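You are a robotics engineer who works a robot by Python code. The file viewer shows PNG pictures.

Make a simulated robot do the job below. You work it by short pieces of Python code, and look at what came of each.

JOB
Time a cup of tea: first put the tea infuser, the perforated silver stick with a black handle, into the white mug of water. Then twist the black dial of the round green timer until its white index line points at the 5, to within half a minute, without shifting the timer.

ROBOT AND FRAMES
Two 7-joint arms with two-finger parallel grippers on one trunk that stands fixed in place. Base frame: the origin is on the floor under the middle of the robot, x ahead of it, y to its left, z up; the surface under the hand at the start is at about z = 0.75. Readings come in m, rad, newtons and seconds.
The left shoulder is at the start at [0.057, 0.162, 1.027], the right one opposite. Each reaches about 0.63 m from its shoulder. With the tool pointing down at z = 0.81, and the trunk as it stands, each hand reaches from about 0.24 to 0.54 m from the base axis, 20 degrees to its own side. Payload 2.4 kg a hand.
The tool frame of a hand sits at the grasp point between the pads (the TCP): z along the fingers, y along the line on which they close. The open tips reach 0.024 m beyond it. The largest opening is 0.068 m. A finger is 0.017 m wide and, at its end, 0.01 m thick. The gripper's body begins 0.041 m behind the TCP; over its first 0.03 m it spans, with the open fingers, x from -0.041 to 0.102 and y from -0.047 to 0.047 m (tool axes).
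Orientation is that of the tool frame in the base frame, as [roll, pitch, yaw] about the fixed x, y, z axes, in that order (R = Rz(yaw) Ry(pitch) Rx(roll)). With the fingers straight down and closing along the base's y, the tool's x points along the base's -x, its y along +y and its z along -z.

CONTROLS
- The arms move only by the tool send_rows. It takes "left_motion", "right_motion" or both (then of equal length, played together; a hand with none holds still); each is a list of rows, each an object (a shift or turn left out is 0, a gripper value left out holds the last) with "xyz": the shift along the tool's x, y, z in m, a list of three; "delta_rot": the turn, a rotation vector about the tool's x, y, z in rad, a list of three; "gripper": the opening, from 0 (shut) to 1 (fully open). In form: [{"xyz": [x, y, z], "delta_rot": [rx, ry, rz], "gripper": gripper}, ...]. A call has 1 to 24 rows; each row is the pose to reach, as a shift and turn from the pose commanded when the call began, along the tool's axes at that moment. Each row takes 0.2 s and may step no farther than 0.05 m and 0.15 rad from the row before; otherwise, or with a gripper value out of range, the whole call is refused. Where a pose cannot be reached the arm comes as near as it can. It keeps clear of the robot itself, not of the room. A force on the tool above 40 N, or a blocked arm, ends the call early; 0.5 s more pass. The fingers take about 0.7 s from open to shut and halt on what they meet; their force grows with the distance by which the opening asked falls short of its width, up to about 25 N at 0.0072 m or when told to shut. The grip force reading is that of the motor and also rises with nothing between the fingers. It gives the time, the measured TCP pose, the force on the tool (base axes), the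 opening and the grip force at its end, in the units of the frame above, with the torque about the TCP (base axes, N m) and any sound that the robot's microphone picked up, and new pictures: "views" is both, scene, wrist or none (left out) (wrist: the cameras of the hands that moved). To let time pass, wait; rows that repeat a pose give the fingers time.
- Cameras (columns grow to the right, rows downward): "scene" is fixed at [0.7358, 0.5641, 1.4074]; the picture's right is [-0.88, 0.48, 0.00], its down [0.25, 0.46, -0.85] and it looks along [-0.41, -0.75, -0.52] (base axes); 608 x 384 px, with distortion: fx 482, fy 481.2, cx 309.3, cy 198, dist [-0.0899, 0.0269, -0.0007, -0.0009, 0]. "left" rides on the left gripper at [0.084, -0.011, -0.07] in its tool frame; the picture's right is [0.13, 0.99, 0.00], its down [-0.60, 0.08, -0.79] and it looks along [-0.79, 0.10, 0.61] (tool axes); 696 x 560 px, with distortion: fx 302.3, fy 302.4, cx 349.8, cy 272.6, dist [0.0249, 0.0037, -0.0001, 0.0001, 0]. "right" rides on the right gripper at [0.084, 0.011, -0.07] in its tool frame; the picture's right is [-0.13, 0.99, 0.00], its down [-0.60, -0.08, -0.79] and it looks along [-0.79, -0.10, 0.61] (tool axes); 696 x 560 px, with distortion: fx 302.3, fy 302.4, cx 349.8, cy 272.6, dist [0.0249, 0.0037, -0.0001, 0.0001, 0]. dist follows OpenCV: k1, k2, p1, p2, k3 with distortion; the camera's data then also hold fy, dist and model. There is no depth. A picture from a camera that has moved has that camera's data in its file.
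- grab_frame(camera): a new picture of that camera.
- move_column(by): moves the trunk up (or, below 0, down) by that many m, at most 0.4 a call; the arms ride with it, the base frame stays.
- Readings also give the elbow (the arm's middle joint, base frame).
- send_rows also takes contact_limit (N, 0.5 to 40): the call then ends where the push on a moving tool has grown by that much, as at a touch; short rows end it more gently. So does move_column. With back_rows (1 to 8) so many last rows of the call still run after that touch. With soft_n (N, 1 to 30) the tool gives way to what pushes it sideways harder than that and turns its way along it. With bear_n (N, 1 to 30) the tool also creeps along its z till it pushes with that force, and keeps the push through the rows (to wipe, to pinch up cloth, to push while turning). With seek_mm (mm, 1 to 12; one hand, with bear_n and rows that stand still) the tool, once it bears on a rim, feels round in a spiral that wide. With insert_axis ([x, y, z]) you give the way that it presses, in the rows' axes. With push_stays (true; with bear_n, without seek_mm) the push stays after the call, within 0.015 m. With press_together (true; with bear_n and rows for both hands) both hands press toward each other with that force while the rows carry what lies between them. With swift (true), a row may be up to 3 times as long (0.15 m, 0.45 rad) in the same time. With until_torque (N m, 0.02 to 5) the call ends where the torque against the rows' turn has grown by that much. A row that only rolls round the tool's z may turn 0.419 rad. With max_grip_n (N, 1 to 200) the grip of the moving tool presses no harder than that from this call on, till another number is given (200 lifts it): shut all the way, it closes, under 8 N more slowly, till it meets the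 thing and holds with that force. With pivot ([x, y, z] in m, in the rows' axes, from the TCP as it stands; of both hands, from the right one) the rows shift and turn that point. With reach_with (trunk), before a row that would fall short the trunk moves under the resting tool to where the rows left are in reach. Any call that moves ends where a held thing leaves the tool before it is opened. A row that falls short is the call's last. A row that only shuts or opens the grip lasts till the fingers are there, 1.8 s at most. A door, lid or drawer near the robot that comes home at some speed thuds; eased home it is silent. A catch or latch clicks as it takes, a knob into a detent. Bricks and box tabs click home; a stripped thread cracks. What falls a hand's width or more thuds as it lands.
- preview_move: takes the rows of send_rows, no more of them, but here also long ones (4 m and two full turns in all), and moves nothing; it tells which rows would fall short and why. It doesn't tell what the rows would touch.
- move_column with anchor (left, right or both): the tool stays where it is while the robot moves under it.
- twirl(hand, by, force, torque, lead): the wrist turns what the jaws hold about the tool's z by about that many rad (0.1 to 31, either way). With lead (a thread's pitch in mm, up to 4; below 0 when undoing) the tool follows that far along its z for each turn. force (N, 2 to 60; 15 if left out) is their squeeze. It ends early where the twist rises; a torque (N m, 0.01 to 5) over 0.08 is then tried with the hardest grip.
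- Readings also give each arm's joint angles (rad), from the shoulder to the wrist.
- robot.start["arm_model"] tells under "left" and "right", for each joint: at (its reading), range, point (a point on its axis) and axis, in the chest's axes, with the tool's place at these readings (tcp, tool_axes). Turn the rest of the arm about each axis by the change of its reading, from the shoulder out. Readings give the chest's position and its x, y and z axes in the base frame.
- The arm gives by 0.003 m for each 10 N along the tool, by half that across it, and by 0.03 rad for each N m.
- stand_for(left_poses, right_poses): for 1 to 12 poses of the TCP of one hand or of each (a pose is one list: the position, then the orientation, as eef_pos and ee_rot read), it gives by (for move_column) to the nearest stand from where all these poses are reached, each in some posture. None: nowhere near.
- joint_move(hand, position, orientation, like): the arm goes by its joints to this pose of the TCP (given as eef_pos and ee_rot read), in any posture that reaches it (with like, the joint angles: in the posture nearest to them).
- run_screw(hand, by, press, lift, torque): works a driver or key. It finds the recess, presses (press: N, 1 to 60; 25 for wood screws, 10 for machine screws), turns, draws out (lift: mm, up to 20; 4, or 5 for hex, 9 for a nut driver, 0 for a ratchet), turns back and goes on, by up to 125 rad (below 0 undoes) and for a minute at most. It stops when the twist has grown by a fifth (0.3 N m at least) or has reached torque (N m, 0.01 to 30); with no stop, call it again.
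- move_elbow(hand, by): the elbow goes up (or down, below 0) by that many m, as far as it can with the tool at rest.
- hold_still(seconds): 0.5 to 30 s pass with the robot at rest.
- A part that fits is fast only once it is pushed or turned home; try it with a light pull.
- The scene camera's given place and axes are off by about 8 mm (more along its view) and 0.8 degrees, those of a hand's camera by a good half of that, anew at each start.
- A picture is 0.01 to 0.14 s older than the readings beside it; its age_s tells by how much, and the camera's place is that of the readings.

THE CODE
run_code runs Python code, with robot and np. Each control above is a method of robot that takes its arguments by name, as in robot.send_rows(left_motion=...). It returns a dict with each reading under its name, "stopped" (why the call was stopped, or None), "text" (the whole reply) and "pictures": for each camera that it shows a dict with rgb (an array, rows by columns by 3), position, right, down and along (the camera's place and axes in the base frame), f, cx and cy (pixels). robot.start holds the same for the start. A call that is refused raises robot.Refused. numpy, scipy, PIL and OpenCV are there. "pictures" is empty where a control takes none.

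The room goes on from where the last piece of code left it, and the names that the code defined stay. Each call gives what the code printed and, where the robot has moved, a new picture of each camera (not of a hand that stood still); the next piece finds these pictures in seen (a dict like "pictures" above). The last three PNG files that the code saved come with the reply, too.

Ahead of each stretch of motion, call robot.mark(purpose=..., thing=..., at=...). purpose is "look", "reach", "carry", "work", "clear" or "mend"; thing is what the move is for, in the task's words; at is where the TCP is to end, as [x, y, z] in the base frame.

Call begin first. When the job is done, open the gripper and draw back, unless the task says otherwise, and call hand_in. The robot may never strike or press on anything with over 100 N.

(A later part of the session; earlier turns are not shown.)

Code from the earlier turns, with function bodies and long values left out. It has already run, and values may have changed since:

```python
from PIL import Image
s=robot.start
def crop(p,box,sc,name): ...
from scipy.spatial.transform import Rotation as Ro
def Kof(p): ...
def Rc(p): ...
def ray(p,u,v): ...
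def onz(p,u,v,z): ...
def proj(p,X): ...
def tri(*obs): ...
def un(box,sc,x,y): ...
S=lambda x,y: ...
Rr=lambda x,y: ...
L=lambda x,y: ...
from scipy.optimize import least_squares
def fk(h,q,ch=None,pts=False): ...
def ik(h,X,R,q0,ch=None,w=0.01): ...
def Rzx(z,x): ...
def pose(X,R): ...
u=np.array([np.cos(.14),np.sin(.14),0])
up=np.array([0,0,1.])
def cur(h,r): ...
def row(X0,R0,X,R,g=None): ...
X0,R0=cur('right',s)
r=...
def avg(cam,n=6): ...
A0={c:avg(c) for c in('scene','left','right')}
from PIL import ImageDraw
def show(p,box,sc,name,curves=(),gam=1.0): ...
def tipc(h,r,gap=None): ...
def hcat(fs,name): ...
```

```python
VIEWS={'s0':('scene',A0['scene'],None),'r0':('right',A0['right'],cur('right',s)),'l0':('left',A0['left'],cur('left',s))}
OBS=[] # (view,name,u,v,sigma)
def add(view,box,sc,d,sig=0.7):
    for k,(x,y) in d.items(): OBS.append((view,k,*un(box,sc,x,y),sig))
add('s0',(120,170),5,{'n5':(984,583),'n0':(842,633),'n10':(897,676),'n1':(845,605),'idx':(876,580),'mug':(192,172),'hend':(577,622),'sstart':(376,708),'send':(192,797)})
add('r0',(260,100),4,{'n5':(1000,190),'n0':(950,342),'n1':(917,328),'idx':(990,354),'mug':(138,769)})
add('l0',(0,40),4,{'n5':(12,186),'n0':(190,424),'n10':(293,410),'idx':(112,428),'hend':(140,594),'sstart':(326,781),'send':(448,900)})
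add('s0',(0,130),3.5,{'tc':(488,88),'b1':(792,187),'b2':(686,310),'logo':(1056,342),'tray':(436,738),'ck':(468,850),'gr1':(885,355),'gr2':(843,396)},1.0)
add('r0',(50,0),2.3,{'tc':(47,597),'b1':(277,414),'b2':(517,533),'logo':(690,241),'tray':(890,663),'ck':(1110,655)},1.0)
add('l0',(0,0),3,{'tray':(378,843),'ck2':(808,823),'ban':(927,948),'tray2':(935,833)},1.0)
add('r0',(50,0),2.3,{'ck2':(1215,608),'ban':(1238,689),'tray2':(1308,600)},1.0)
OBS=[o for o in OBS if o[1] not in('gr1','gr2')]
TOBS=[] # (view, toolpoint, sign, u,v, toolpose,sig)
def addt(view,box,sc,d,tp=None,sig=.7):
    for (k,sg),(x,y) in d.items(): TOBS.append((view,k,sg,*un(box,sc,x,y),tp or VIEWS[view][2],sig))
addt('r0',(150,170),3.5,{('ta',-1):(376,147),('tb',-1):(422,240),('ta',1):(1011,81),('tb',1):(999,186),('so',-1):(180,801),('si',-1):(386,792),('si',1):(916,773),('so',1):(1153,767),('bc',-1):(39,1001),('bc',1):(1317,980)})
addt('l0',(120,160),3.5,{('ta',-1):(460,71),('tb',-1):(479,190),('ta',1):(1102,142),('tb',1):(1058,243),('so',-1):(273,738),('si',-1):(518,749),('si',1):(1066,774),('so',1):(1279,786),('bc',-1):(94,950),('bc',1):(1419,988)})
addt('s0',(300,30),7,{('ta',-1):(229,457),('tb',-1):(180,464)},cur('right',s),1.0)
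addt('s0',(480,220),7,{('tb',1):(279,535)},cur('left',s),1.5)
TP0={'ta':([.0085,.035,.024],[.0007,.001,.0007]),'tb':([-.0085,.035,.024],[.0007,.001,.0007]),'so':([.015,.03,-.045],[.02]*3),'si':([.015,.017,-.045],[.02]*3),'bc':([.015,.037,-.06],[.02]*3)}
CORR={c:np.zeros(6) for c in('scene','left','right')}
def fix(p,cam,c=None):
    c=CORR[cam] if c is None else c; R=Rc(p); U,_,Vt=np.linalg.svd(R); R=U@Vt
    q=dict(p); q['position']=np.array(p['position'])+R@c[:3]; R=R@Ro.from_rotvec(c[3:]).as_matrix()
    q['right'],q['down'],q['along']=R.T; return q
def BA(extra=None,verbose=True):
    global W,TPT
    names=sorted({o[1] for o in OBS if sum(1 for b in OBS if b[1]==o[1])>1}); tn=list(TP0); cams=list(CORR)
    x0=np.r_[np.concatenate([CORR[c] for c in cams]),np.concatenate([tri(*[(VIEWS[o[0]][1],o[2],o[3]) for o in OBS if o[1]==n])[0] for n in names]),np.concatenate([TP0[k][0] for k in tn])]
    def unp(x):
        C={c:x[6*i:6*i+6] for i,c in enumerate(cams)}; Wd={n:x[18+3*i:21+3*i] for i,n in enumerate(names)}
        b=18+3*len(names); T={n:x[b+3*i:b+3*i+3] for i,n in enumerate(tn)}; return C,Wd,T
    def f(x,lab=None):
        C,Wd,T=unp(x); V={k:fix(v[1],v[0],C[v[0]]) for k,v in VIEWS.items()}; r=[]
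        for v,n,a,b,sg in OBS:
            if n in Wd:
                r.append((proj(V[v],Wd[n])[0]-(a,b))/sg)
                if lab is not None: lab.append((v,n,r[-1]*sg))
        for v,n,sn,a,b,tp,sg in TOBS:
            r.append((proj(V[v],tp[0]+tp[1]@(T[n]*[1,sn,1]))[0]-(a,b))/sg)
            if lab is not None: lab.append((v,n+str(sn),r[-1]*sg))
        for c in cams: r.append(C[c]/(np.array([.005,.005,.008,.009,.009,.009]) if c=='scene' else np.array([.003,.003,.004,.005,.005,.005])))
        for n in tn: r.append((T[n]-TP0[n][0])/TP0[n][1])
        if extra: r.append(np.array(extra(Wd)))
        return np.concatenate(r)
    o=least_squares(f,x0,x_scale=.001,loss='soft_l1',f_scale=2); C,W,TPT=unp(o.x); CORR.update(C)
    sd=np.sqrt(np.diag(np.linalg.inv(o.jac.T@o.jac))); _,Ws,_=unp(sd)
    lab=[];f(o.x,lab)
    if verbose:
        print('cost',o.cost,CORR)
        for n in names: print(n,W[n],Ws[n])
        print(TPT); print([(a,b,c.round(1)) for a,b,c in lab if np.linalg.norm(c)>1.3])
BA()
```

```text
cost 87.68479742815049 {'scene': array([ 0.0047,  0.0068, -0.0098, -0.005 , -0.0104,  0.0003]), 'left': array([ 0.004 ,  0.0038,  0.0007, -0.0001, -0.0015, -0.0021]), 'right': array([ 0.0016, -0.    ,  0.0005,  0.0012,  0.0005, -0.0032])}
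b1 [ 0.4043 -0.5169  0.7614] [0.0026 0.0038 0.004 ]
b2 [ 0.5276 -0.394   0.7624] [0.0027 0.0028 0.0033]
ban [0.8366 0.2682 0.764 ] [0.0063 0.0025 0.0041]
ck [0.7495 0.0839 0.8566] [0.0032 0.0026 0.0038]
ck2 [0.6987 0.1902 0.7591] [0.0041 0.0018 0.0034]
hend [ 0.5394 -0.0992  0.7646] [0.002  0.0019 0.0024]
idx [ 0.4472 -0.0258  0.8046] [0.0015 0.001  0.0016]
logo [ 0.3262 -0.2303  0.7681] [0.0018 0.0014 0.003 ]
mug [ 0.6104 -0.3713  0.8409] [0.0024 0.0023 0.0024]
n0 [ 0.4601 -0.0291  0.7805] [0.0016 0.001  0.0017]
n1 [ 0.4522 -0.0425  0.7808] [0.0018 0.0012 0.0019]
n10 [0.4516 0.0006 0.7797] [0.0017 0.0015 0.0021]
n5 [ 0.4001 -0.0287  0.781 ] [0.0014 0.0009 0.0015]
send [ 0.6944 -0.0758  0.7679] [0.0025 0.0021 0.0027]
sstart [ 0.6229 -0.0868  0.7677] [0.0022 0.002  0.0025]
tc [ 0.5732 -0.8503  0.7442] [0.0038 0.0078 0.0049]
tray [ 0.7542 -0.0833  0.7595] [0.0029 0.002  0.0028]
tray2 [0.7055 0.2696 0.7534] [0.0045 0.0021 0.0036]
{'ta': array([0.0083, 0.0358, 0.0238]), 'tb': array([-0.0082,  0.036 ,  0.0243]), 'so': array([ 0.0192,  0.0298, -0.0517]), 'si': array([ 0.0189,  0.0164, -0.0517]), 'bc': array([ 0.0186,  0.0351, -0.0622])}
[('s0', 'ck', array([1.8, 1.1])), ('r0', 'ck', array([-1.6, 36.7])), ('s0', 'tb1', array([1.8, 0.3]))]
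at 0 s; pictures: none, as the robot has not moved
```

```python
OBS=[o for o in OBS if o[1]!='ck']
BA()
def circ(c,r,z,n=60):
    a=np.linspace(0,2*np.pi,n); return np.c_[c[0]+r*np.cos(a),c[1]+r*np.sin(a),np.full(n,z)]
def boxw(a,b,w,h,upv=up):
    a=np.array(a);b=np.array(b);d=(b-a)/np.linalg.norm(b-a);sd=np.cross(upv,d);sd/=np.linalg.norm(sd);n=np.cross(d,sd)
    cs=[sd*w/2*i+n*h/2*j for i,j in((1,1),(-1,1),(-1,-1),(1,-1),(1,1))]
    return [np.array([a+c for c in cs]),np.array([b+c for c in cs])]+[np.array([a+c,b+c]) for c in cs[:4]]
zt=.749
cv=[circ(W['mug'],.041,W['mug'][2]),circ(W['mug'],.04,zt)]
a=W['hend'].copy();b=W['sstart'].copy();c=W['send'].copy();a[2]=b[2]=c[2]=zt+.009
cv+=boxw(a,b,.012,.012)+boxw(b,c,.018,.018)
tc=np.array([.430,-.021]); cv+=[circ(tc,.046,.778),circ(tc,.046,zt),circ(tc,.018,.79)]
show(fix(A0['scene'],'scene'),(120,170,360,350),5,'a.png',cv)
show(fix(A0['right'],'right'),(260,100,570,330),4,'b.png',cv)
show(fix(A0['left'],'left'),(0,40,200,290),4,'c.png',cv)
```

```text
cost 13.381593635931026 {'scene': array([ 0.0013,  0.0036, -0.0124, -0.0084, -0.0069,  0.0015]), 'left': array([ 0.0041,  0.0036,  0.0016,  0.    , -0.0022, -0.0019]), 'right': array([ 0.0014, -0.0002,  0.0013,  0.0017,  0.0018, -0.0041])}
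b1 [ 0.4043 -0.5157  0.7617] [0.0025 0.0037 0.0039]
b2 [ 0.5276 -0.3932  0.7623] [0.0027 0.0028 0.0033]
ban [0.8347 0.2678 0.7644] [0.0063 0.0025 0.0041]
ck2 [0.6977 0.1902 0.7592] [0.0041 0.0018 0.0034]
hend [ 0.54   -0.0999  0.7637] [0.002  0.0019 0.0024]
idx [ 0.4473 -0.0257  0.8042] [0.0015 0.001  0.0016]
logo [ 0.3264 -0.2301  0.7676] [0.0018 0.0014 0.003 ]
mug [ 0.6104 -0.3706  0.8408] [0.0023 0.0023 0.0024]
n0 [ 0.4602 -0.029   0.78  ] [0.0016 0.001  0.0017]
n1 [ 0.4524 -0.0424  0.7802] [0.0018 0.0012 0.0019]
n10 [0.4521 0.0003 0.7789] [0.0017 0.0015 0.0021]
n5 [ 0.4003 -0.0287  0.7806] [0.0014 0.0009 0.0015]
send [ 0.6956 -0.077   0.7668] [0.0025 0.002  0.0027]
sstart [ 0.6238 -0.0878  0.7667] [0.0022 0.0019 0.0025]
tc [ 0.5723 -0.8464  0.7451] [0.0037 0.0076 0.0048]
tray [ 0.7551 -0.0836  0.759 ] [0.0029 0.002  0.0028]
tray2 [0.7043 0.2693 0.7536] [0.0045 0.0021 0.0036]
{'ta': array([0.0083, 0.0356, 0.0238]), 'tb': array([-0.0081,  0.0358,  0.0243]), 'so': array([ 0.0193,  0.0295, -0.0513]), 'si': array([ 0.0191,  0.0162, -0.0512]), 'bc': array([ 0.0187,  0.0348, -0.0617])}
[('s0', 'tb1', array([1.4, 0.3]))]
at 0 s; pictures: a.png, b.png, c.png
```

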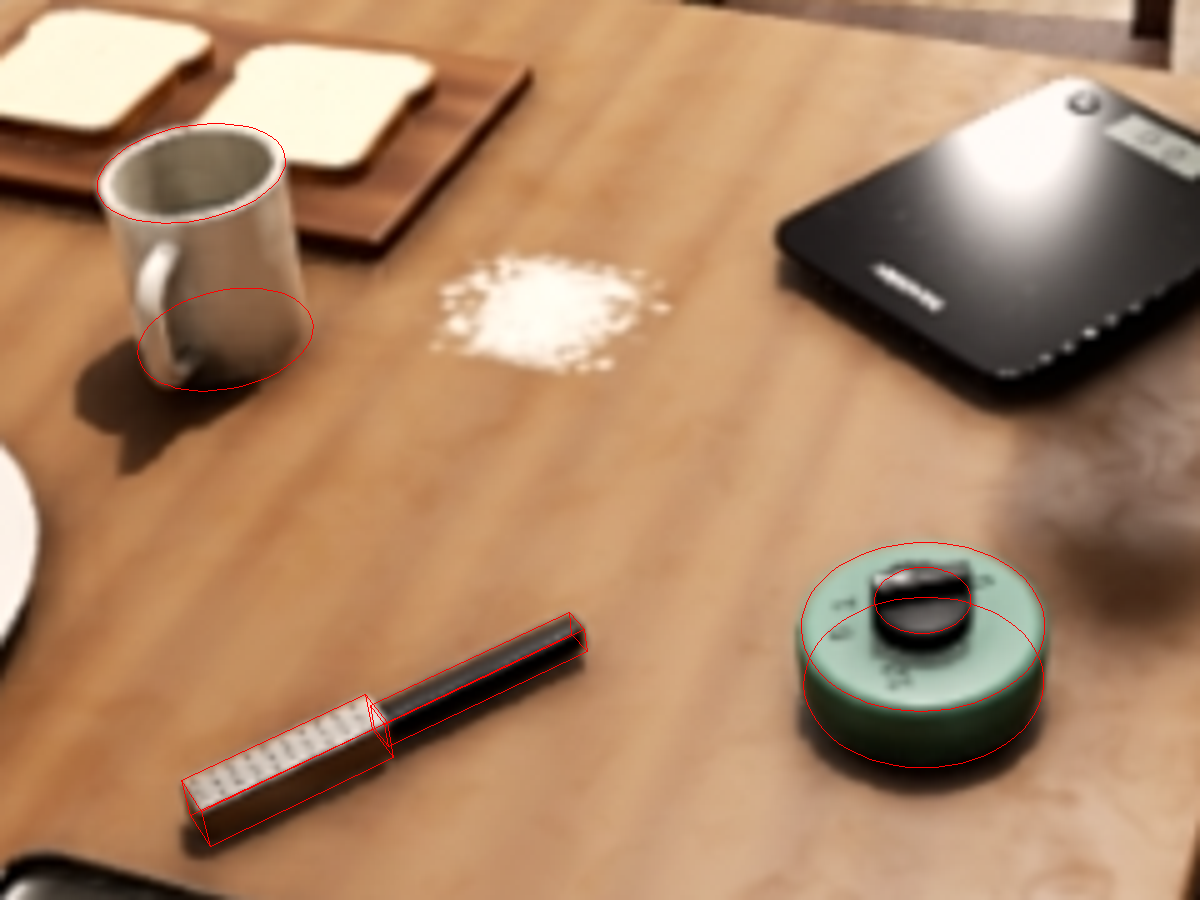

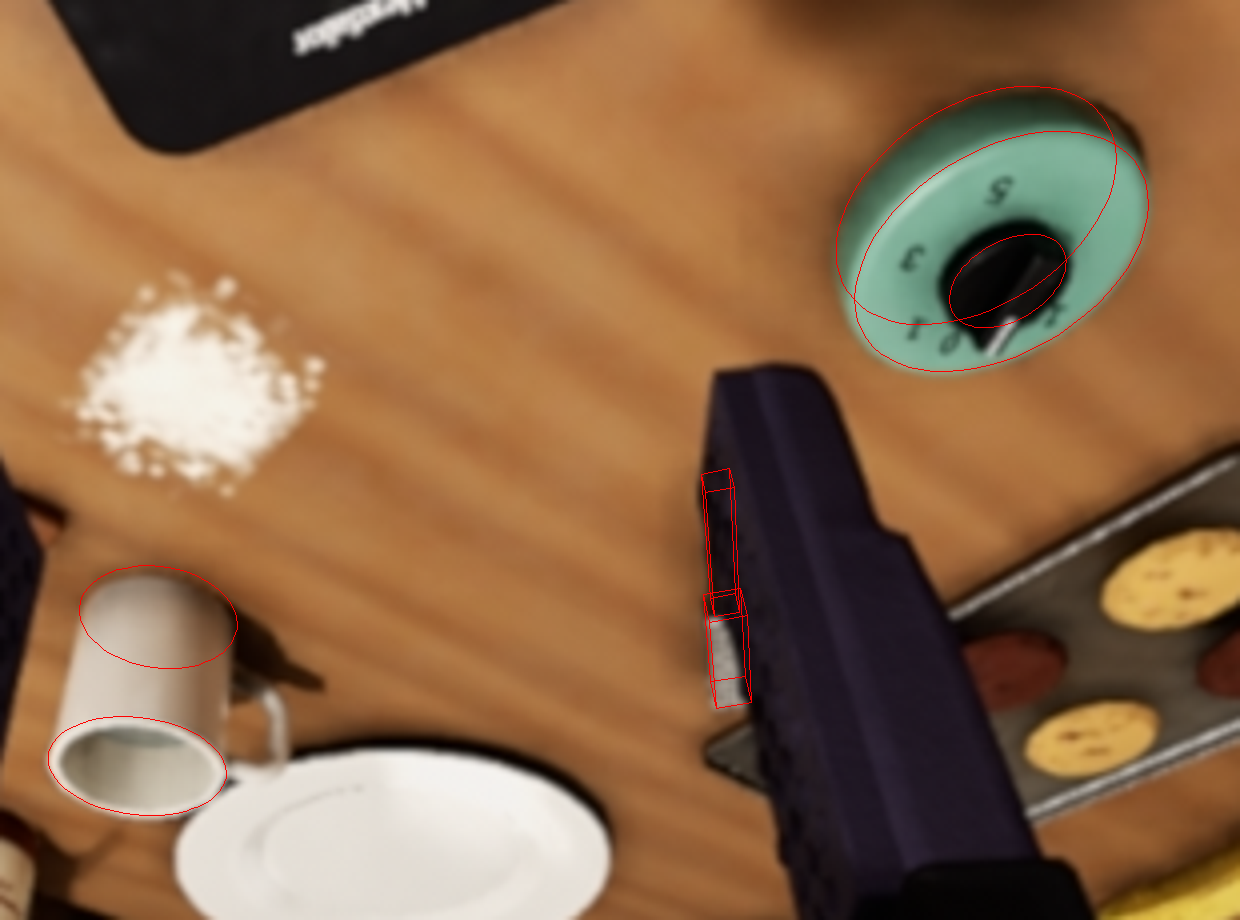

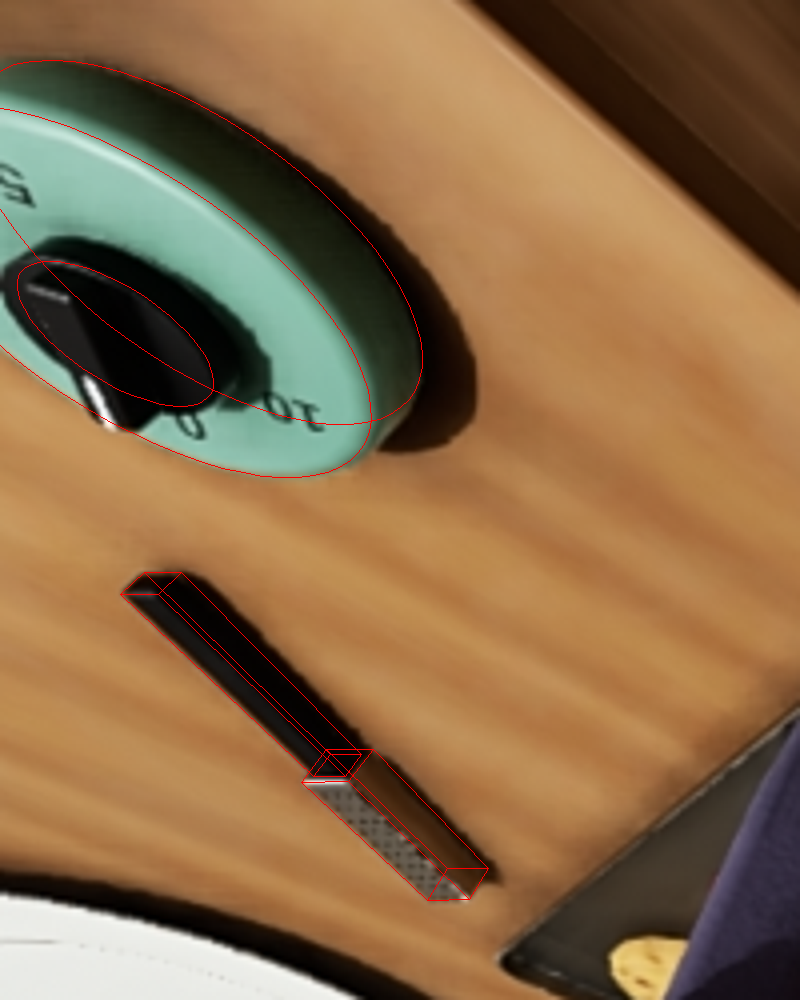

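```python
from scipy.spatial.transform import Slerp
def az(a): return np.array([np.cos(a),np.sin(a),0])
def rv(v): return Ro.from_rotvec(v).as_matrix()
def slerp(Ra,Rb,t): return Ra@rv(Ro.from_matrix(Ra.T@Rb).as_rotvec()*t)
u=az(.146); tl=np.radians(22)
zg=u*np.sin(tl)-up*np.cos(tl); RG=Rzx(zg,-u)
hp=np.array([.540,-.0999,.758])+u*.024
G=hp-zg*(.777-.758)/np.cos(tl); print('G',G)
tipT=RG.T@(np.array([.6956,-.077,.758])-G); dT=RG.T@u; print(tipT,dT)
Mc=np.array([.6104,-.3706,0])
def mugR(lean,a=np.radians(-25),back=np.radians(0)):
    f=az(a); R=Rzx(f*np.cos(tl)-up*np.sin(tl),up); return rv(-np.cross(up,f)*back)@rv(f*lean)@R
RM1=mugR(np.radians(20)); RM2=mugR(np.radians(25)); print(RM1@dT)
lf=az(np.radians(65))
X1=Mc+up*.865-lf*.005-RM1@tipT; X2=Mc+up*.76+lf*.017-RM2@tipT
print(X1,X2,np.linalg.norm(Ro.from_matrix(RG.T@RM1).as_rotvec()))
RT0=Rzx(-up,az(np.radians(-15)))
T=np.array([.430,-.021,.817])
way=[(G-zg*.06,RG),(G,RG),(G+[-.01,0,.06],RG)]
for t in(.25,.5,.75,1): way.append(((G+[-.01,0,.06])*(1-t)+X1*t+np.array([-.04,0,.04])*np.sin(np.pi*t),slerp(RG,RM1,t)))
way+=[(X2,RM2),(X2-RM2[:,2]*.06,RM2),((X2-RM2[:,2]*.06+T+up*.08)/2,slerp(RM2,RT0,.5)),(T+up*.06,RT0),(T,RT0)]
for a in(50,100,150): way.append((T,RT0@rv([0,0,np.radians(a)])))
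print(robot.preview_move(right_motion=[row(X0,R0,*w) for w in way])['text'])
q=np.array(s['right_joint angles']); pv=(X0,R0)
for w in way:
    for t in np.linspace(.2,1,5): q,e1,e2=ik('right',pv[0]*(1-t)+w[0]*t,slerp(pv[1],w[1],t),q)
    pv=w; print(w[0],q.round(2),round(e1,4),round(e2,3),fk('right',q,pts=True)[2][3])
```

```text
G [ 0.5561 -0.0975  0.777 ]
[-0.1236  0.      0.0704] [-0.9272  0.      0.3746]
[ 0.1445  0.31   -0.9397]
[ 0.5707 -0.4108  0.9975] [ 0.5752 -0.4011  0.8878] 2.495357028647372
every row is in reach
[ 0.5339 -0.1008  0.8326] [ 1.87  0.34 -2.07  1.09  1.68 -0.92  0.62] 0.0 0.0 [ 0.2892 -0.2201  1.0477]
[ 0.5561 -0.0975  0.777 ] [ 1.65  0.16 -2.02  0.67  1.74 -0.87  0.39] 0.0 0.0 [ 0.2948 -0.1786  0.9966]
[ 0.5461 -0.0975  0.837 ] [ 1.84  0.28 -2.03  0.95  1.72 -0.96  0.53] 0.0 0.0 [ 0.2926 -0.2063  1.0422]
[ 0.524  -0.1758  0.9054] [ 2.12  0.47 -2.17  1.29  1.56 -1.13  0.16] 0.0 0.0 [ 0.2679 -0.2519  1.0987]
[ 0.5184 -0.2542  0.9572] [ 2.33  0.64 -2.32  1.49  1.31 -1.12 -0.31] 0.0 0.0 [ 0.2338 -0.2905  1.127 ]
[ 0.5363 -0.3325  0.9856] [ 2.43  0.8  -2.49  1.49  1.01 -0.85 -0.82] 0.0 0.0 [ 0.2057 -0.3236  1.1252]
[ 0.5707 -0.4108  0.9975] [ 2.31  0.87 -2.57  1.11  0.98 -0.27 -1.52] 0.0 0.0 [ 0.206  -0.3366  1.0992]
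[ 0.5752 -0.4011  0.8878] [ 1.73  0.95 -1.99  1.04  0.24 -0.29 -1.01] 0.0 0.0 [ 0.2148 -0.3437  1.016 ]
[ 0.5208 -0.3862  0.9081] [ 1.86  1.23 -2.01  1.53  0.23 -0.53 -1.09] 0.0 0.0 [ 0.1604 -0.3798  1.0294]
[ 0.4754 -0.2036  0.9026] [ 2.13  0.89 -2.06  1.81  1.19 -1.05 -1.61] 0.0 0.0 [ 0.2162 -0.3342  1.0809]
[ 0.43  -0.021  0.877] [ 1.94  0.23 -1.86  1.28  1.85 -1.41 -1.88] 0.0 0.0 [ 0.291  -0.1923  1.0711]
[ 0.43  -0.021  0.817] [ 1.82  0.21 -1.92  1.27  1.76 -1.29 -1.87] 0.0 0.0 [ 0.2953 -0.1885  1.04  ]
[ 0.43  -0.021  0.817] [ 1.85  0.2  -1.97  1.27  1.81 -1.25 -1.  ] 0.0 0.0 [ 0.2952 -0.1863  1.0458]
[ 0.43  -0.021  0.817] [ 1.88  0.18 -2.03  1.27  1.87 -1.22 -0.14] 0.0 0.0 [ 0.2948 -0.1832  1.0528]
[ 0.43  -0.021  0.817] [ 1.93  0.16 -2.11  1.27  1.94 -1.17  0.71] 0.0 0.0 [ 0.294  -0.1787  1.0611]
at 0 s; pictures: scene
```

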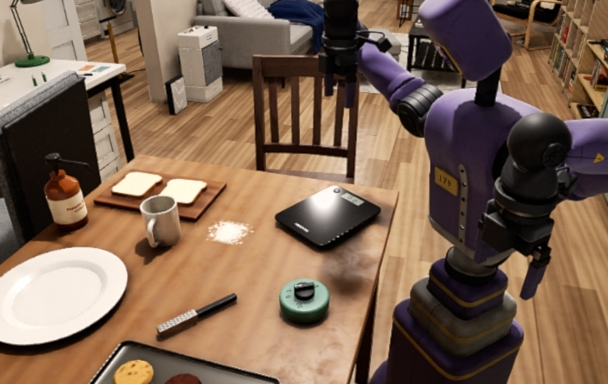

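```python
CMD={'right':cur('right',s),'left':cur('left',s)}; GR={'right':1.,'left':1.}
def ease(t): return .5-.5*np.cos(np.pi*t)
def bez(P,t):
    P=[np.array(p,float) for p in P]
    while len(P)>1: P=[a*(1-t)+b*t for a,b in zip(P[:-1],P[1:])]
    return P[0]
def plan(h,X,R,n,via=(),g=None,rt=(0,1)):
    X0,R0=CMD[h]; out=[]
    for i in range(1,n+1):
        t=ease(i/n); tr=ease(np.clip((i/n-rt[0])/(rt[1]-rt[0]),0,1))
        out.append((bez([X0,*via,X],t),slerp(R0,R,tr),None if g is None else GR[h]+(g-GR[h])*t))
    return out
def steps(h,pl):
    P=[CMD[h]]+[p[:2] for p in pl]
    return max(np.linalg.norm(a[0]-b[0]) for a,b in zip(P,P[1:])),max(Ro.from_matrix(a[1].T@b[1]).magnitude() for a,b in zip(P,P[1:]))
def run(h,pl,**kw):
    global last
    last=robot.send_rows(**{h+'_motion':[row(*CMD[h],*p) for p in pl]},**kw)
    X,R=cur(h,last)
    print(last['text']); print('err',X-pl[-1][0],Ro.from_matrix(R@pl[-1][1].T).as_rotvec())
    CMD[h]=(X,R) if last['stopped'] else (np.array(pl[-1][0]),pl[-1][1])
    gs=[p[2] for p in pl if p[2] is not None]
    if gs: GR[h]=gs[-1]
    return last
PG=G-zg*.05
pl=plan('right',PG,RG,15,via=[PG-zg*.14],g=.55); print(steps('right',pl))
robot.mark(purpose='reach',thing='tea infuser',at=[float(a) for a in G])
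r=run('right',pl)
```

```text
(np.float64(0.04608055937367584), 0.04304481839284189)
time: 4.2
left_eef_pos: [0.3095, 0.2927, 1.0323]
left_ee_rot: [-3.14, -0.003, 3.14]
left_wrist_force: [0.5, -0.3, -0.2]
left_ft_torque: [-0.02, -0.04, -0.05]
left_finger_gap: 0.0681
left_finger_force: 0.1
left_joint angles: [0.047, 2.145, 0.403, 1.798, 2.189, -1.67, 0.41]
left_elbow: [0.0954, 0.3587, 1.1629]
right_eef_pos: [0.5352, -0.1011, 0.8244]
right_ee_rot: [-3.141, 0.384, -2.994]
right_wrist_force: [0.8, -0.2, -0.1]
right_ft_torque: [0.02, 0.01, -0.01]
right_finger_gap: 0.0369
right_finger_force: 0.0
right_joint angles: [1.834, 0.367, -2.014, 1.121, 1.606, -0.935, 0.651]
right_elbow: [0.2882, -0.2257, 1.0426]
right joints allow a turn about the tool's z of: [2.443, -3.491]
trunk travel left (down, up): [-0.242, 0.607]
chest position: [0.0447, 0.0004, 1.0313]
chest axes: [[0.9876, -0.0002, -0.1572], [0.0, 1.0, -0.0011], [0.1572, 0.001, 0.9876]]
err [-0.0024 -0.0008  0.001 ] [-0.0005 -0.0001  0.0014]
at 4 s; pictures: scene, right
```

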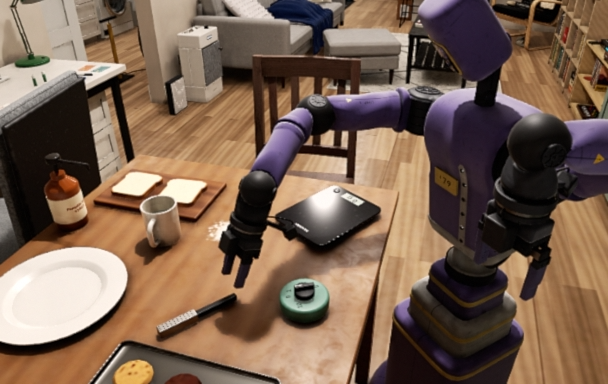

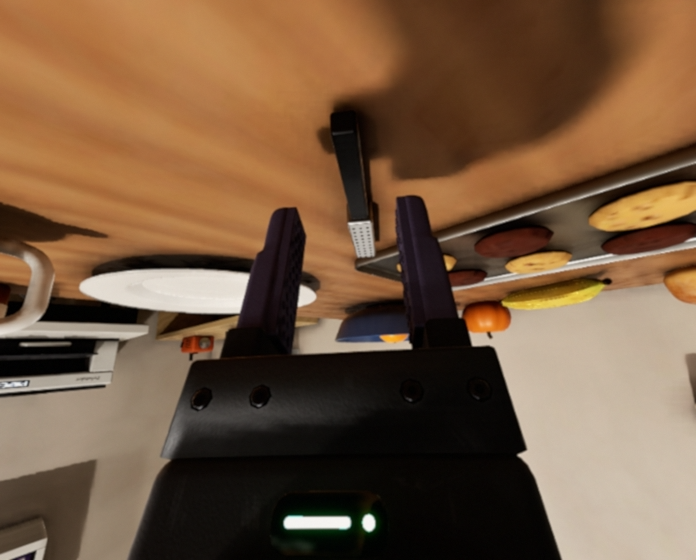

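```python
A1={c:avg(c,4) for c in('scene','right')}; tp1=cur('right',r)
VIEWS['r1']=('right',A1['right'],tp1)
show(fix(A1['right'],'right'),(290,90,430,290),5,'c1.png',cv[2:14],gam=.5)
show(fix(A1['right'],'right'),(290,90,430,290),5,'c2.png',gam=.5)
hcat(['c2.png','c1.png'],'a.png')
show(fix(A1['scene'],'scene'),(200,220,300,320),8,'b.png',tipc('right',r,.040),gam=.6)
print(A1['right']['position'],tp1[1].T@(A1['right']['position']-tp1[0]),R0.T@(A0['right']['position']-X0))
```

```text
[ 0.4304 -0.1049  0.8575] [ 0.0842  0.0116 -0.0697] [ 0.0856  0.0105 -0.071 ]
at 4 s; pictures: a.png, b.png
```

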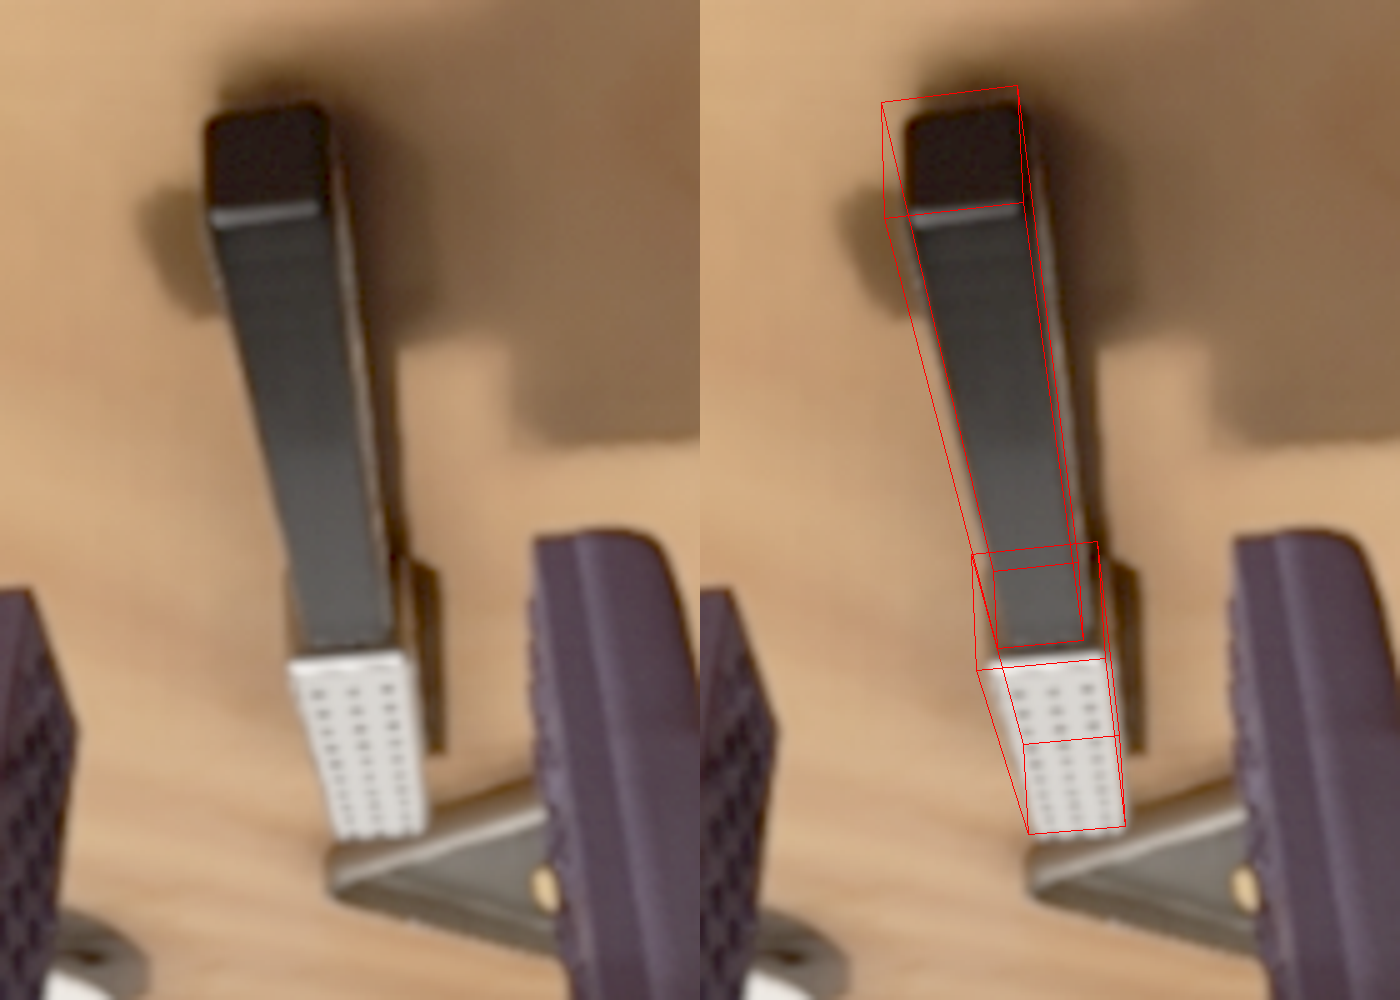

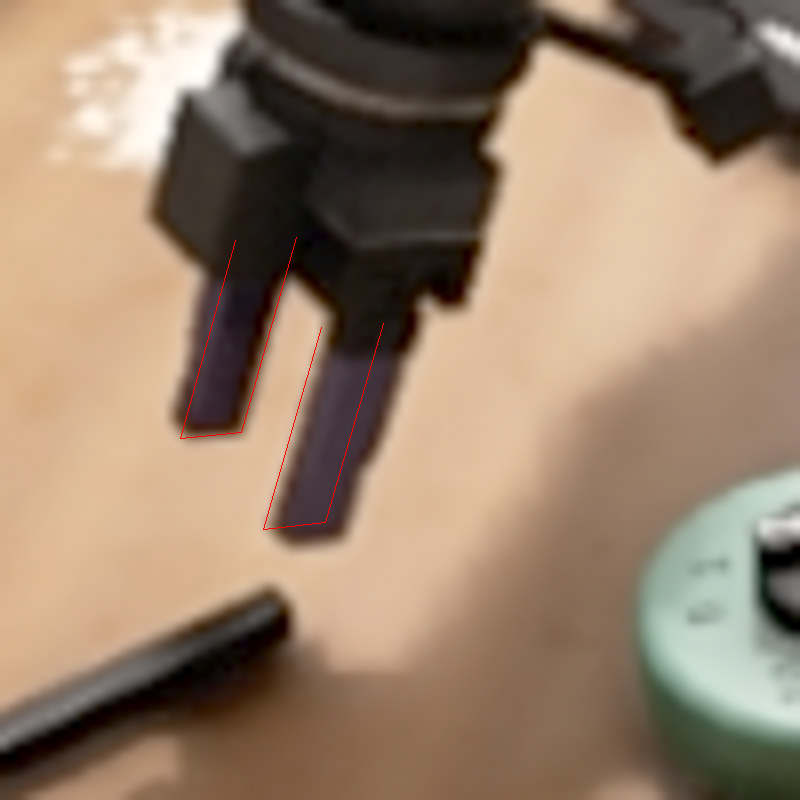

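```python
add('r1',(290,90),5,{'hend':(268,212),'sstart':(349,660),'send':(381,836),'tray':(332,886)},1.2)
addt('s0',(200,220),8,{('ta',-1):(241,429),('tb',-1):(174,433)},tp1,1.0) if False else None
BA()
print(onz(fix(A1['right'],'right'),*un((290,90),5,412,556),.749),onz(fix(A1['right'],'right'),*un((290,90),5,412,556),.751))
```

```text
cost 14.101772138573317 {'scene': array([ 0.0017,  0.0044, -0.0115, -0.0075, -0.007 ,  0.0009]), 'left': array([ 0.0041,  0.0036,  0.0015,  0.0001, -0.0018, -0.0021]), 'right': array([ 0.0013, -0.0002,  0.0012,  0.0015,  0.0028, -0.0043])}
b1 [ 0.4042 -0.5149  0.7623] [0.0025 0.0035 0.0037]
b2 [ 0.5273 -0.3926  0.7628] [0.0026 0.0026 0.003 ]
ban [0.8336 0.2682 0.765 ] [0.006  0.0024 0.0037]
ck2 [0.697  0.1906 0.7597] [0.0039 0.0017 0.003 ]
hend [ 0.5394 -0.0987  0.7646] [0.0016 0.0005 0.0012]
idx [ 0.4471 -0.0254  0.8044] [0.0014 0.0009 0.0013]
logo [ 0.3263 -0.2298  0.768 ] [0.0018 0.0013 0.0029]
mug [ 0.6101 -0.37    0.8411] [0.0022 0.0021 0.002 ]
n0 [ 0.46   -0.0286  0.7803] [0.0014 0.0009 0.0014]
n1 [ 0.4521 -0.0421  0.7805] [0.0016 0.0011 0.0017]
n10 [0.4518 0.0008 0.7794] [0.0015 0.0014 0.0018]
n5 [ 0.4001 -0.0283  0.7808] [0.0013 0.0008 0.0013]
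send [ 0.6949 -0.076   0.7679] [0.0021 0.0009 0.0013]
sstart [ 0.623  -0.0868  0.767 ] [0.0019 0.0008 0.0012]
tc [ 0.572  -0.8446  0.7458] [0.0037 0.0071 0.0045]
tray [ 0.7541 -0.0823  0.7598] [0.0025 0.0012 0.0016]
tray2 [0.7034 0.2696 0.7542] [0.0042 0.0021 0.0033]
{'ta': array([0.0083, 0.0356, 0.0238]), 'tb': array([-0.0081,  0.0358,  0.0243]), 'so': array([ 0.0195,  0.0294, -0.0514]), 'si': array([ 0.0193,  0.0161, -0.0514]), 'bc': array([ 0.0188,  0.0347, -0.0618])}
[('s0', 'tb1', array([1.5, 0.3]))]
[ 0.6266 -0.0763  0.749 ] [ 0.623  -0.0768  0.751 ]
at 4 s; pictures: none, as the robot has not moved
```

```python
CMD['right']=(CMD['right'][0]+[-.002,-.0005,.001],CMD['right'][1])
hp=np.array([.5394,-.0987,.7592])+u*.024
G=hp-zg*(.778-.7592)/np.cos(tl); print(G)
pl=plan('right',G,RG,6,g=.4)+[(G,RG,0.)]
robot.mark(purpose='reach',thing='tea infuser',at=[float(a) for a in G])
r=run('right',pl)
```

```text
[ 0.5556 -0.0963  0.778 ]
time: 7.1
left_eef_pos: [0.3096, 0.2927, 1.0322]
left_ee_rot: [-3.14, -0.003, 3.14]
left_wrist_force: [-1.2, 0.1, 0.0]
left_ft_torque: [0.0, -0.03, 0.01]
left_finger_gap: 0.0681
left_finger_force: 0.2
left_joint angles: [0.049, 2.145, 0.403, 1.799, 2.19, -1.67, 0.41]
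left_elbow: [0.0954, 0.3587, 1.1629]
right_eef_pos: [0.5573, -0.0963, 0.7782]
right_ee_rot: [-3.141, 0.384, -2.992]
right_wrist_force: [-0.3, 0.7, 0.6]
right_ft_torque: [0.0, 0.02, -0.02]
right_finger_gap: 0.011
right_finger_force: 24.6
right_joint angles: [1.653, 0.22, -1.962, 0.775, 1.637, -0.885, 0.468]
right_elbow: [0.2962, -0.1926, 1.0027]
right joints allow a turn about the tool's z of: [2.618, -3.316]
trunk travel left (down, up): [-0.242, 0.607]
chest position: [0.0449, 0.0006, 1.0313]
chest axes: [[0.9875, -0.0002, -0.1574], [0.0, 1.0, -0.0013], [0.1574, 0.0012, 0.9875]]
err [0.0017 0.     0.0002] [-0.0005 -0.0001  0.0034]
at 7 s; pictures: scene, right
```

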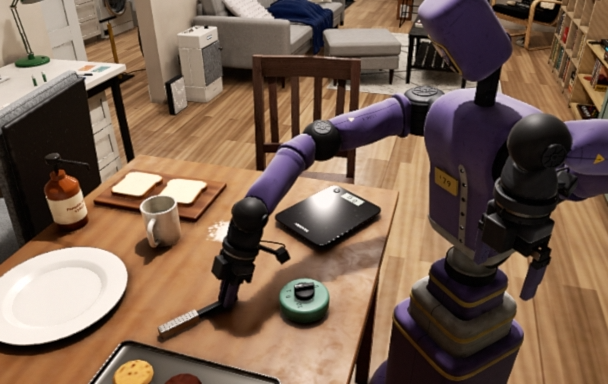

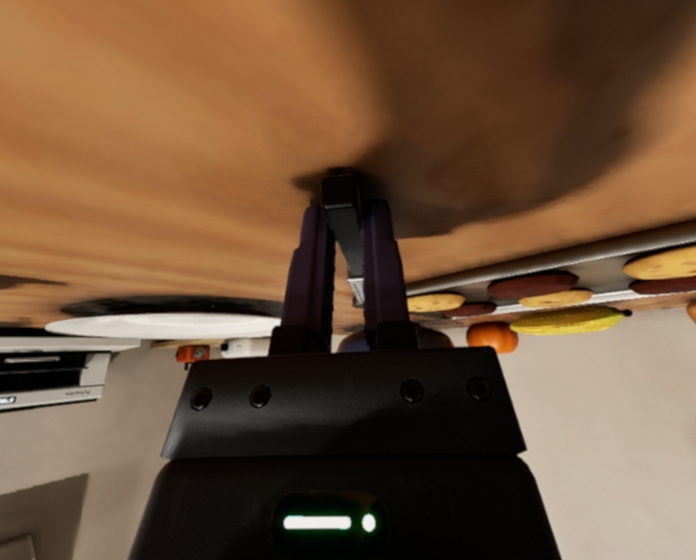

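```python
Xg,Rg=cur('right',r); A2={c:avg(c,3) for c in('scene','right')}
CMD['right']=(CMD['right'][0]+[.001,0,0],CMD['right'][1])
tipT=Rg.T@(np.array([.6949,-.076,.7592])-Xg); endT=Rg.T@(np.array([.5394,-.0987,.7592])-Xg); tipT[1]=endT[1]=0
dT=(tipT-endT)/np.linalg.norm(tipT-endT); print(tipT,endT,dT)
Mc=np.array([.6101,-.370,0])
for a in(-15,-25,-35):
    a=np.radians(a); lf=az(a+np.pi/2)
    RM1=mugR(np.radians(20),a); RM2=mugR(np.radians(27),a)
    X1=Mc+up*.866-lf*.012-RM1@tipT; X2=Mc+up*.761+lf*.018-RM2@tipT
    pl=plan('right',X1,RM1,24,via=[G+[-.03,0,.15],X1+[-.06,.16,.03]])
    tt=np.arange(1,25)/24; vv=np.clip(np.minimum((tt-.09)/.16,(1.02-tt)/.16),0,1); tr=np.cumsum(vv)/vv.sum()
    vv=np.clip(np.minimum(tt/.14,(1.02-tt)/.3),0,1); tq=np.cumsum(vv)/vv.sum()
    pl=[(bez([CMD['right'][0],G+[-.03,0,.15],X1+[-.06,.16,.03],X1],b),slerp(RG,RM1,c),None) for b,c in zip(tq,tr)]
    print(np.degrees(a),steps('right',pl),robot.preview_move(right_motion=[row(*CMD['right'],*p) for p in pl])['text'])
    q=np.array(r['right_joint angles'])
    for i,p in enumerate(pl+[((X1+X2)/2,slerp(RM1,RM2,.5)),(X2,RM2)]):
        q,e1,e2=ik('right',p[0],p[1],q)
        if i%3==2 or i>23: print(i,p[0],'tip',p[0]+p[1]@tipT,'cam',p[0]+p[1]@[.1,.011,-.06],q.round(2),round(e1,4))
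```

```text
[-0.1218  0.      0.0697] [0.0239 0.     0.0109] [-0.9272  0.      0.3746]
-14.999999999999998 (np.float64(0.02507295814866295), 0.1412409227084601) every row is in reach
2 [ 0.5486 -0.1005  0.8185] tip [ 0.6858 -0.0778  0.7994] cam [ 0.4331 -0.1084  0.8365] [ 1.76  0.27 -1.96  0.9   1.64 -0.96  0.5 ] 0.0
5 [ 0.5382 -0.1247  0.8795] tip [ 0.6685 -0.0782  0.8561] cam [ 0.4261 -0.1528  0.8986] [ 1.96  0.36 -2.01  1.11  1.57 -1.1   0.36] 0.0
8 [ 0.5328 -0.1671  0.9302] tip [ 0.6468 -0.0943  0.8925] cam [ 0.4316 -0.2191  0.9579] [ 2.12  0.46 -2.09  1.28  1.46 -1.18  0.06] 0.0
11 [ 0.5334 -0.2235  0.9687] tip [ 0.6256 -0.1357  0.9097] cam [ 0.4485 -0.2917  1.0118] [ 2.26  0.6  -2.18  1.41  1.32 -1.14 -0.3 ] 0.0
14 [ 0.5411 -0.2902  0.9932] tip [ 0.6101 -0.2011  0.9095] cam [ 0.475  -0.3639  1.0558] [ 2.34  0.77 -2.27  1.45  1.15 -0.97 -0.72] 0.0
17 [ 0.5564 -0.3605  1.002 ] tip [ 0.6046 -0.2842  0.8946] cam [ 0.5084 -0.4282  1.0847] [ 2.35  0.9  -2.36  1.31  1.09 -0.63 -1.23] 0.0
20 [ 0.5707 -0.4072  0.9992] tip [ 0.6048 -0.3545  0.8736] cam [ 0.5364 -0.459   1.0985] [ 2.23  0.94 -2.35  1.05  1.48 -0.28 -2.08] 0.0
23 [ 0.5763 -0.4226  0.9967] tip [ 0.607  -0.3816  0.866 ] cam [ 0.5459 -0.466   1.1012] [ 2.01  0.98 -2.01  0.88  1.86 -0.31 -2.81] 0.0
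24 [ 0.5782 -0.4157  0.9408] tip [ 0.6109 -0.367   0.8133] cam [ 0.5461 -0.4651  1.0421] [ 1.84  0.98 -1.97  0.9   1.92 -0.16 -2.82] 0.0
25 [ 0.5801 -0.4087  0.8849] tip [ 0.6148 -0.3526  0.761 ] cam [ 0.5464 -0.464   0.9826] [ 1.44  0.94 -1.45  0.81  1.87 -0.16 -3.  ] 0.0001
-25.0 (np.float64(0.024656968005383827), 0.13488416371066891) every row is in reach
2 [ 0.5484 -0.1003  0.8185] tip [ 0.6856 -0.0778  0.7991] cam [ 0.4329 -0.1081  0.8368] [ 1.76  0.27 -1.96  0.9   1.64 -0.97  0.5 ] 0.0
5 [ 0.5369 -0.1237  0.8795] tip [ 0.6675 -0.0794  0.8535] cam [ 0.4247 -0.1499  0.9009] [ 1.95  0.35 -2.01  1.09  1.59 -1.13  0.36] 0.0
8 [ 0.5297 -0.1646  0.9302] tip [ 0.6453 -0.0971  0.8882] cam [ 0.4273 -0.212   0.9618] [ 2.12  0.43 -2.08  1.24  1.5  -1.23  0.06] 0.0
11 [ 0.5283 -0.2196  0.9687] tip [ 0.6242 -0.1392  0.905 ] cam [ 0.4404 -0.2809  1.016 ] [ 2.25  0.55 -2.17  1.36  1.37 -1.23 -0.27] 0.0
14 [ 0.5342 -0.2848  0.9932] tip [ 0.6088 -0.2042  0.9057] cam [ 0.4632 -0.3505  1.0593] [ 2.34  0.71 -2.27  1.43  1.19 -1.1  -0.65] 0.0
17 [ 0.5482 -0.3541  1.002 ] tip [ 0.6033 -0.286   0.8924] cam [ 0.4936 -0.4139  1.0867] [ 2.36  0.85 -2.37  1.36  1.03 -0.82 -1.06] 0.0
20 [ 0.5621 -0.4005  0.9992] tip [ 0.6033 -0.3546  0.8731] cam [ 0.5207 -0.4457  1.099 ] [ 2.33  0.91 -2.47  1.21  0.95 -0.46 -1.41] 0.0
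23 [ 0.5677 -0.416   0.9967] tip [ 0.605  -0.3809  0.866 ] cam [ 0.5302 -0.4534  1.1012] [ 2.3   0.9  -2.53  1.11  1.   -0.28 -1.57] 0.0
24 [ 0.5707 -0.4094  0.9408] tip [ 0.6114 -0.3672  0.8133] cam [ 0.5306 -0.4525  1.0421] [ 2.    0.98 -2.22  1.11  0.58 -0.3  -1.28] 0.0
25 [ 0.5738 -0.4029  0.8849] tip [ 0.6177 -0.3537  0.761 ] cam [ 0.5311 -0.4515  0.9826] [ 1.67  0.97 -1.9   1.03  0.24 -0.28 -1.04] 0.0
-35.0 (np.float64(0.024189564698146714), 0.1286810323906139) every row is in reach
2 [ 0.5482 -0.1001  0.8185] tip [ 0.6854 -0.0778  0.7989] cam [ 0.4328 -0.1077  0.837 ] [ 1.76  0.27 -1.96  0.9   1.64 -0.97  0.5 ] 0.0
5 [ 0.5357 -0.1224  0.8795] tip [ 0.6666 -0.0804  0.8512] cam [ 0.4235 -0.1467  0.9029] [ 1.95  0.34 -2.    1.07  1.61 -1.15  0.35] 0.0
8 [ 0.527  -0.1617  0.9302] tip [ 0.644  -0.0993  0.8842] cam [ 0.4238 -0.2045  0.9654] [ 2.11  0.4  -2.07  1.18  1.54 -1.28  0.07] 0.0
11 [ 0.5239 -0.2148  0.9687] tip [ 0.6228 -0.142   0.9007] cam [ 0.4338 -0.2692  1.02  ] [ 2.24  0.5  -2.15  1.3   1.42 -1.31 -0.25] 0.0
14 [ 0.5282 -0.2783  0.9932] tip [ 0.6075 -0.2065  0.9022] cam [ 0.4533 -0.3357  1.0626] [ 2.33  0.64 -2.26  1.39  1.24 -1.22 -0.59] 0.0
17 [ 0.5412 -0.3464  1.002 ] tip [ 0.602  -0.2871  0.8904] cam [ 0.4814 -0.3977  1.0887] [ 2.36  0.77 -2.38  1.37  1.04 -0.98 -0.94] 0.0
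20 [ 0.5548 -0.3925  0.9992] tip [ 0.6017 -0.3542  0.8726] cam [ 0.5075 -0.43    1.0995] [ 2.34  0.86 -2.47  1.29  0.84 -0.69 -1.19] 0.0
23 [ 0.5604 -0.4079  0.9967] tip [ 0.6032 -0.3798  0.866 ] cam [ 0.517  -0.4382  1.1012] [ 2.32  0.88 -2.5   1.23  0.77 -0.56 -1.27] 0.0
24 [ 0.5645 -0.402   0.9408] tip [ 0.6119 -0.3675  0.8133] cam [ 0.5175 -0.4375  1.0421] [ 2.11  0.91 -2.38  1.23  0.48 -0.55 -0.98] 0.0
25 [ 0.5686 -0.3961  0.8849] tip [ 0.6204 -0.3553  0.761 ] cam [ 0.5181 -0.4365  0.9826] [ 1.87  0.88 -2.26  1.14  0.22 -0.54 -0.71] 0.0
at 7 s; pictures: scene
```

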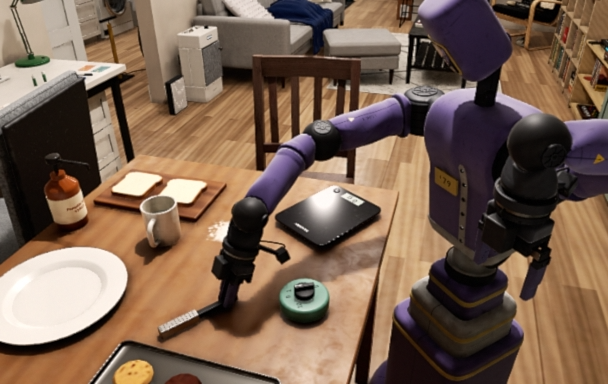

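```python
robot.mark(purpose='carry',thing='tea infuser into the white mug',at=[float(a) for a in X2])
r=run('right',pl)
A3={c:avg(c,4) for c in('scene','right')}; tp3=cur('right',r)
def infw(tp):
    X,R=tp; a=X+R@endT; c=X+R@tipT; b=c-R@dT*.072
    return boxw(a,b,.011,.011,R[:,1])+boxw(b,c,.016,.016,R[:,1])
mw=[circ(Mc,.041,.841),circ(Mc,.035,.841)]
show(fix(A3['scene'],'scene'),(100,90,240,260),6,'a.png',infw(tp3)+mw,gam=.7)
show(fix(A3['right'],'right'),(230,130,470,370),4,'b.png',infw(tp3)+mw,gam=.6)
```

```text
time: 12.4
left_eef_pos: [0.3103, 0.2908, 1.0324]
left_ee_rot: [-3.141, -0.003, 3.14]
left_wrist_force: [-0.6, 0.1, -1.0]
left_ft_torque: [0.0, -0.03, 0.0]
left_finger_gap: 0.0681
left_finger_force: 0.1
left_joint angles: [0.045, 2.145, 0.403, 1.796, 2.19, -1.672, 0.408]
left_elbow: [0.0976, 0.3579, 1.1623]
right_eef_pos: [0.5584, -0.4086, 0.9969]
right_ee_rot: [-2.363, -1.053, -1.322]
right_wrist_force: [-0.5, 0.0, -0.6]
right_ft_torque: [0.0, 0.02, -0.01]
right_finger_gap: 0.011
right_finger_force: 24.8
right_joint angles: [2.162, 1.023, -2.138, 1.288, 0.696, -0.681, -1.457]
right_elbow: [0.1943, -0.3558, 1.0743]
right joints allow a turn about the tool's z of: [6.283, -1.745]
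trunk travel left (down, up): [-0.242, 0.607]
chest position: [0.0432, 0.0002, 1.0291]
chest axes: [[0.9876, 0.0001, -0.1571], [0.0, 1.0, 0.0003], [0.1571, -0.0003, 0.9876]]
err [-0.002  -0.0007  0.0002] [ 0.0056 -0.0024 -0.0021]
at 12 s; pictures: scene, right, a.png, b.png
```

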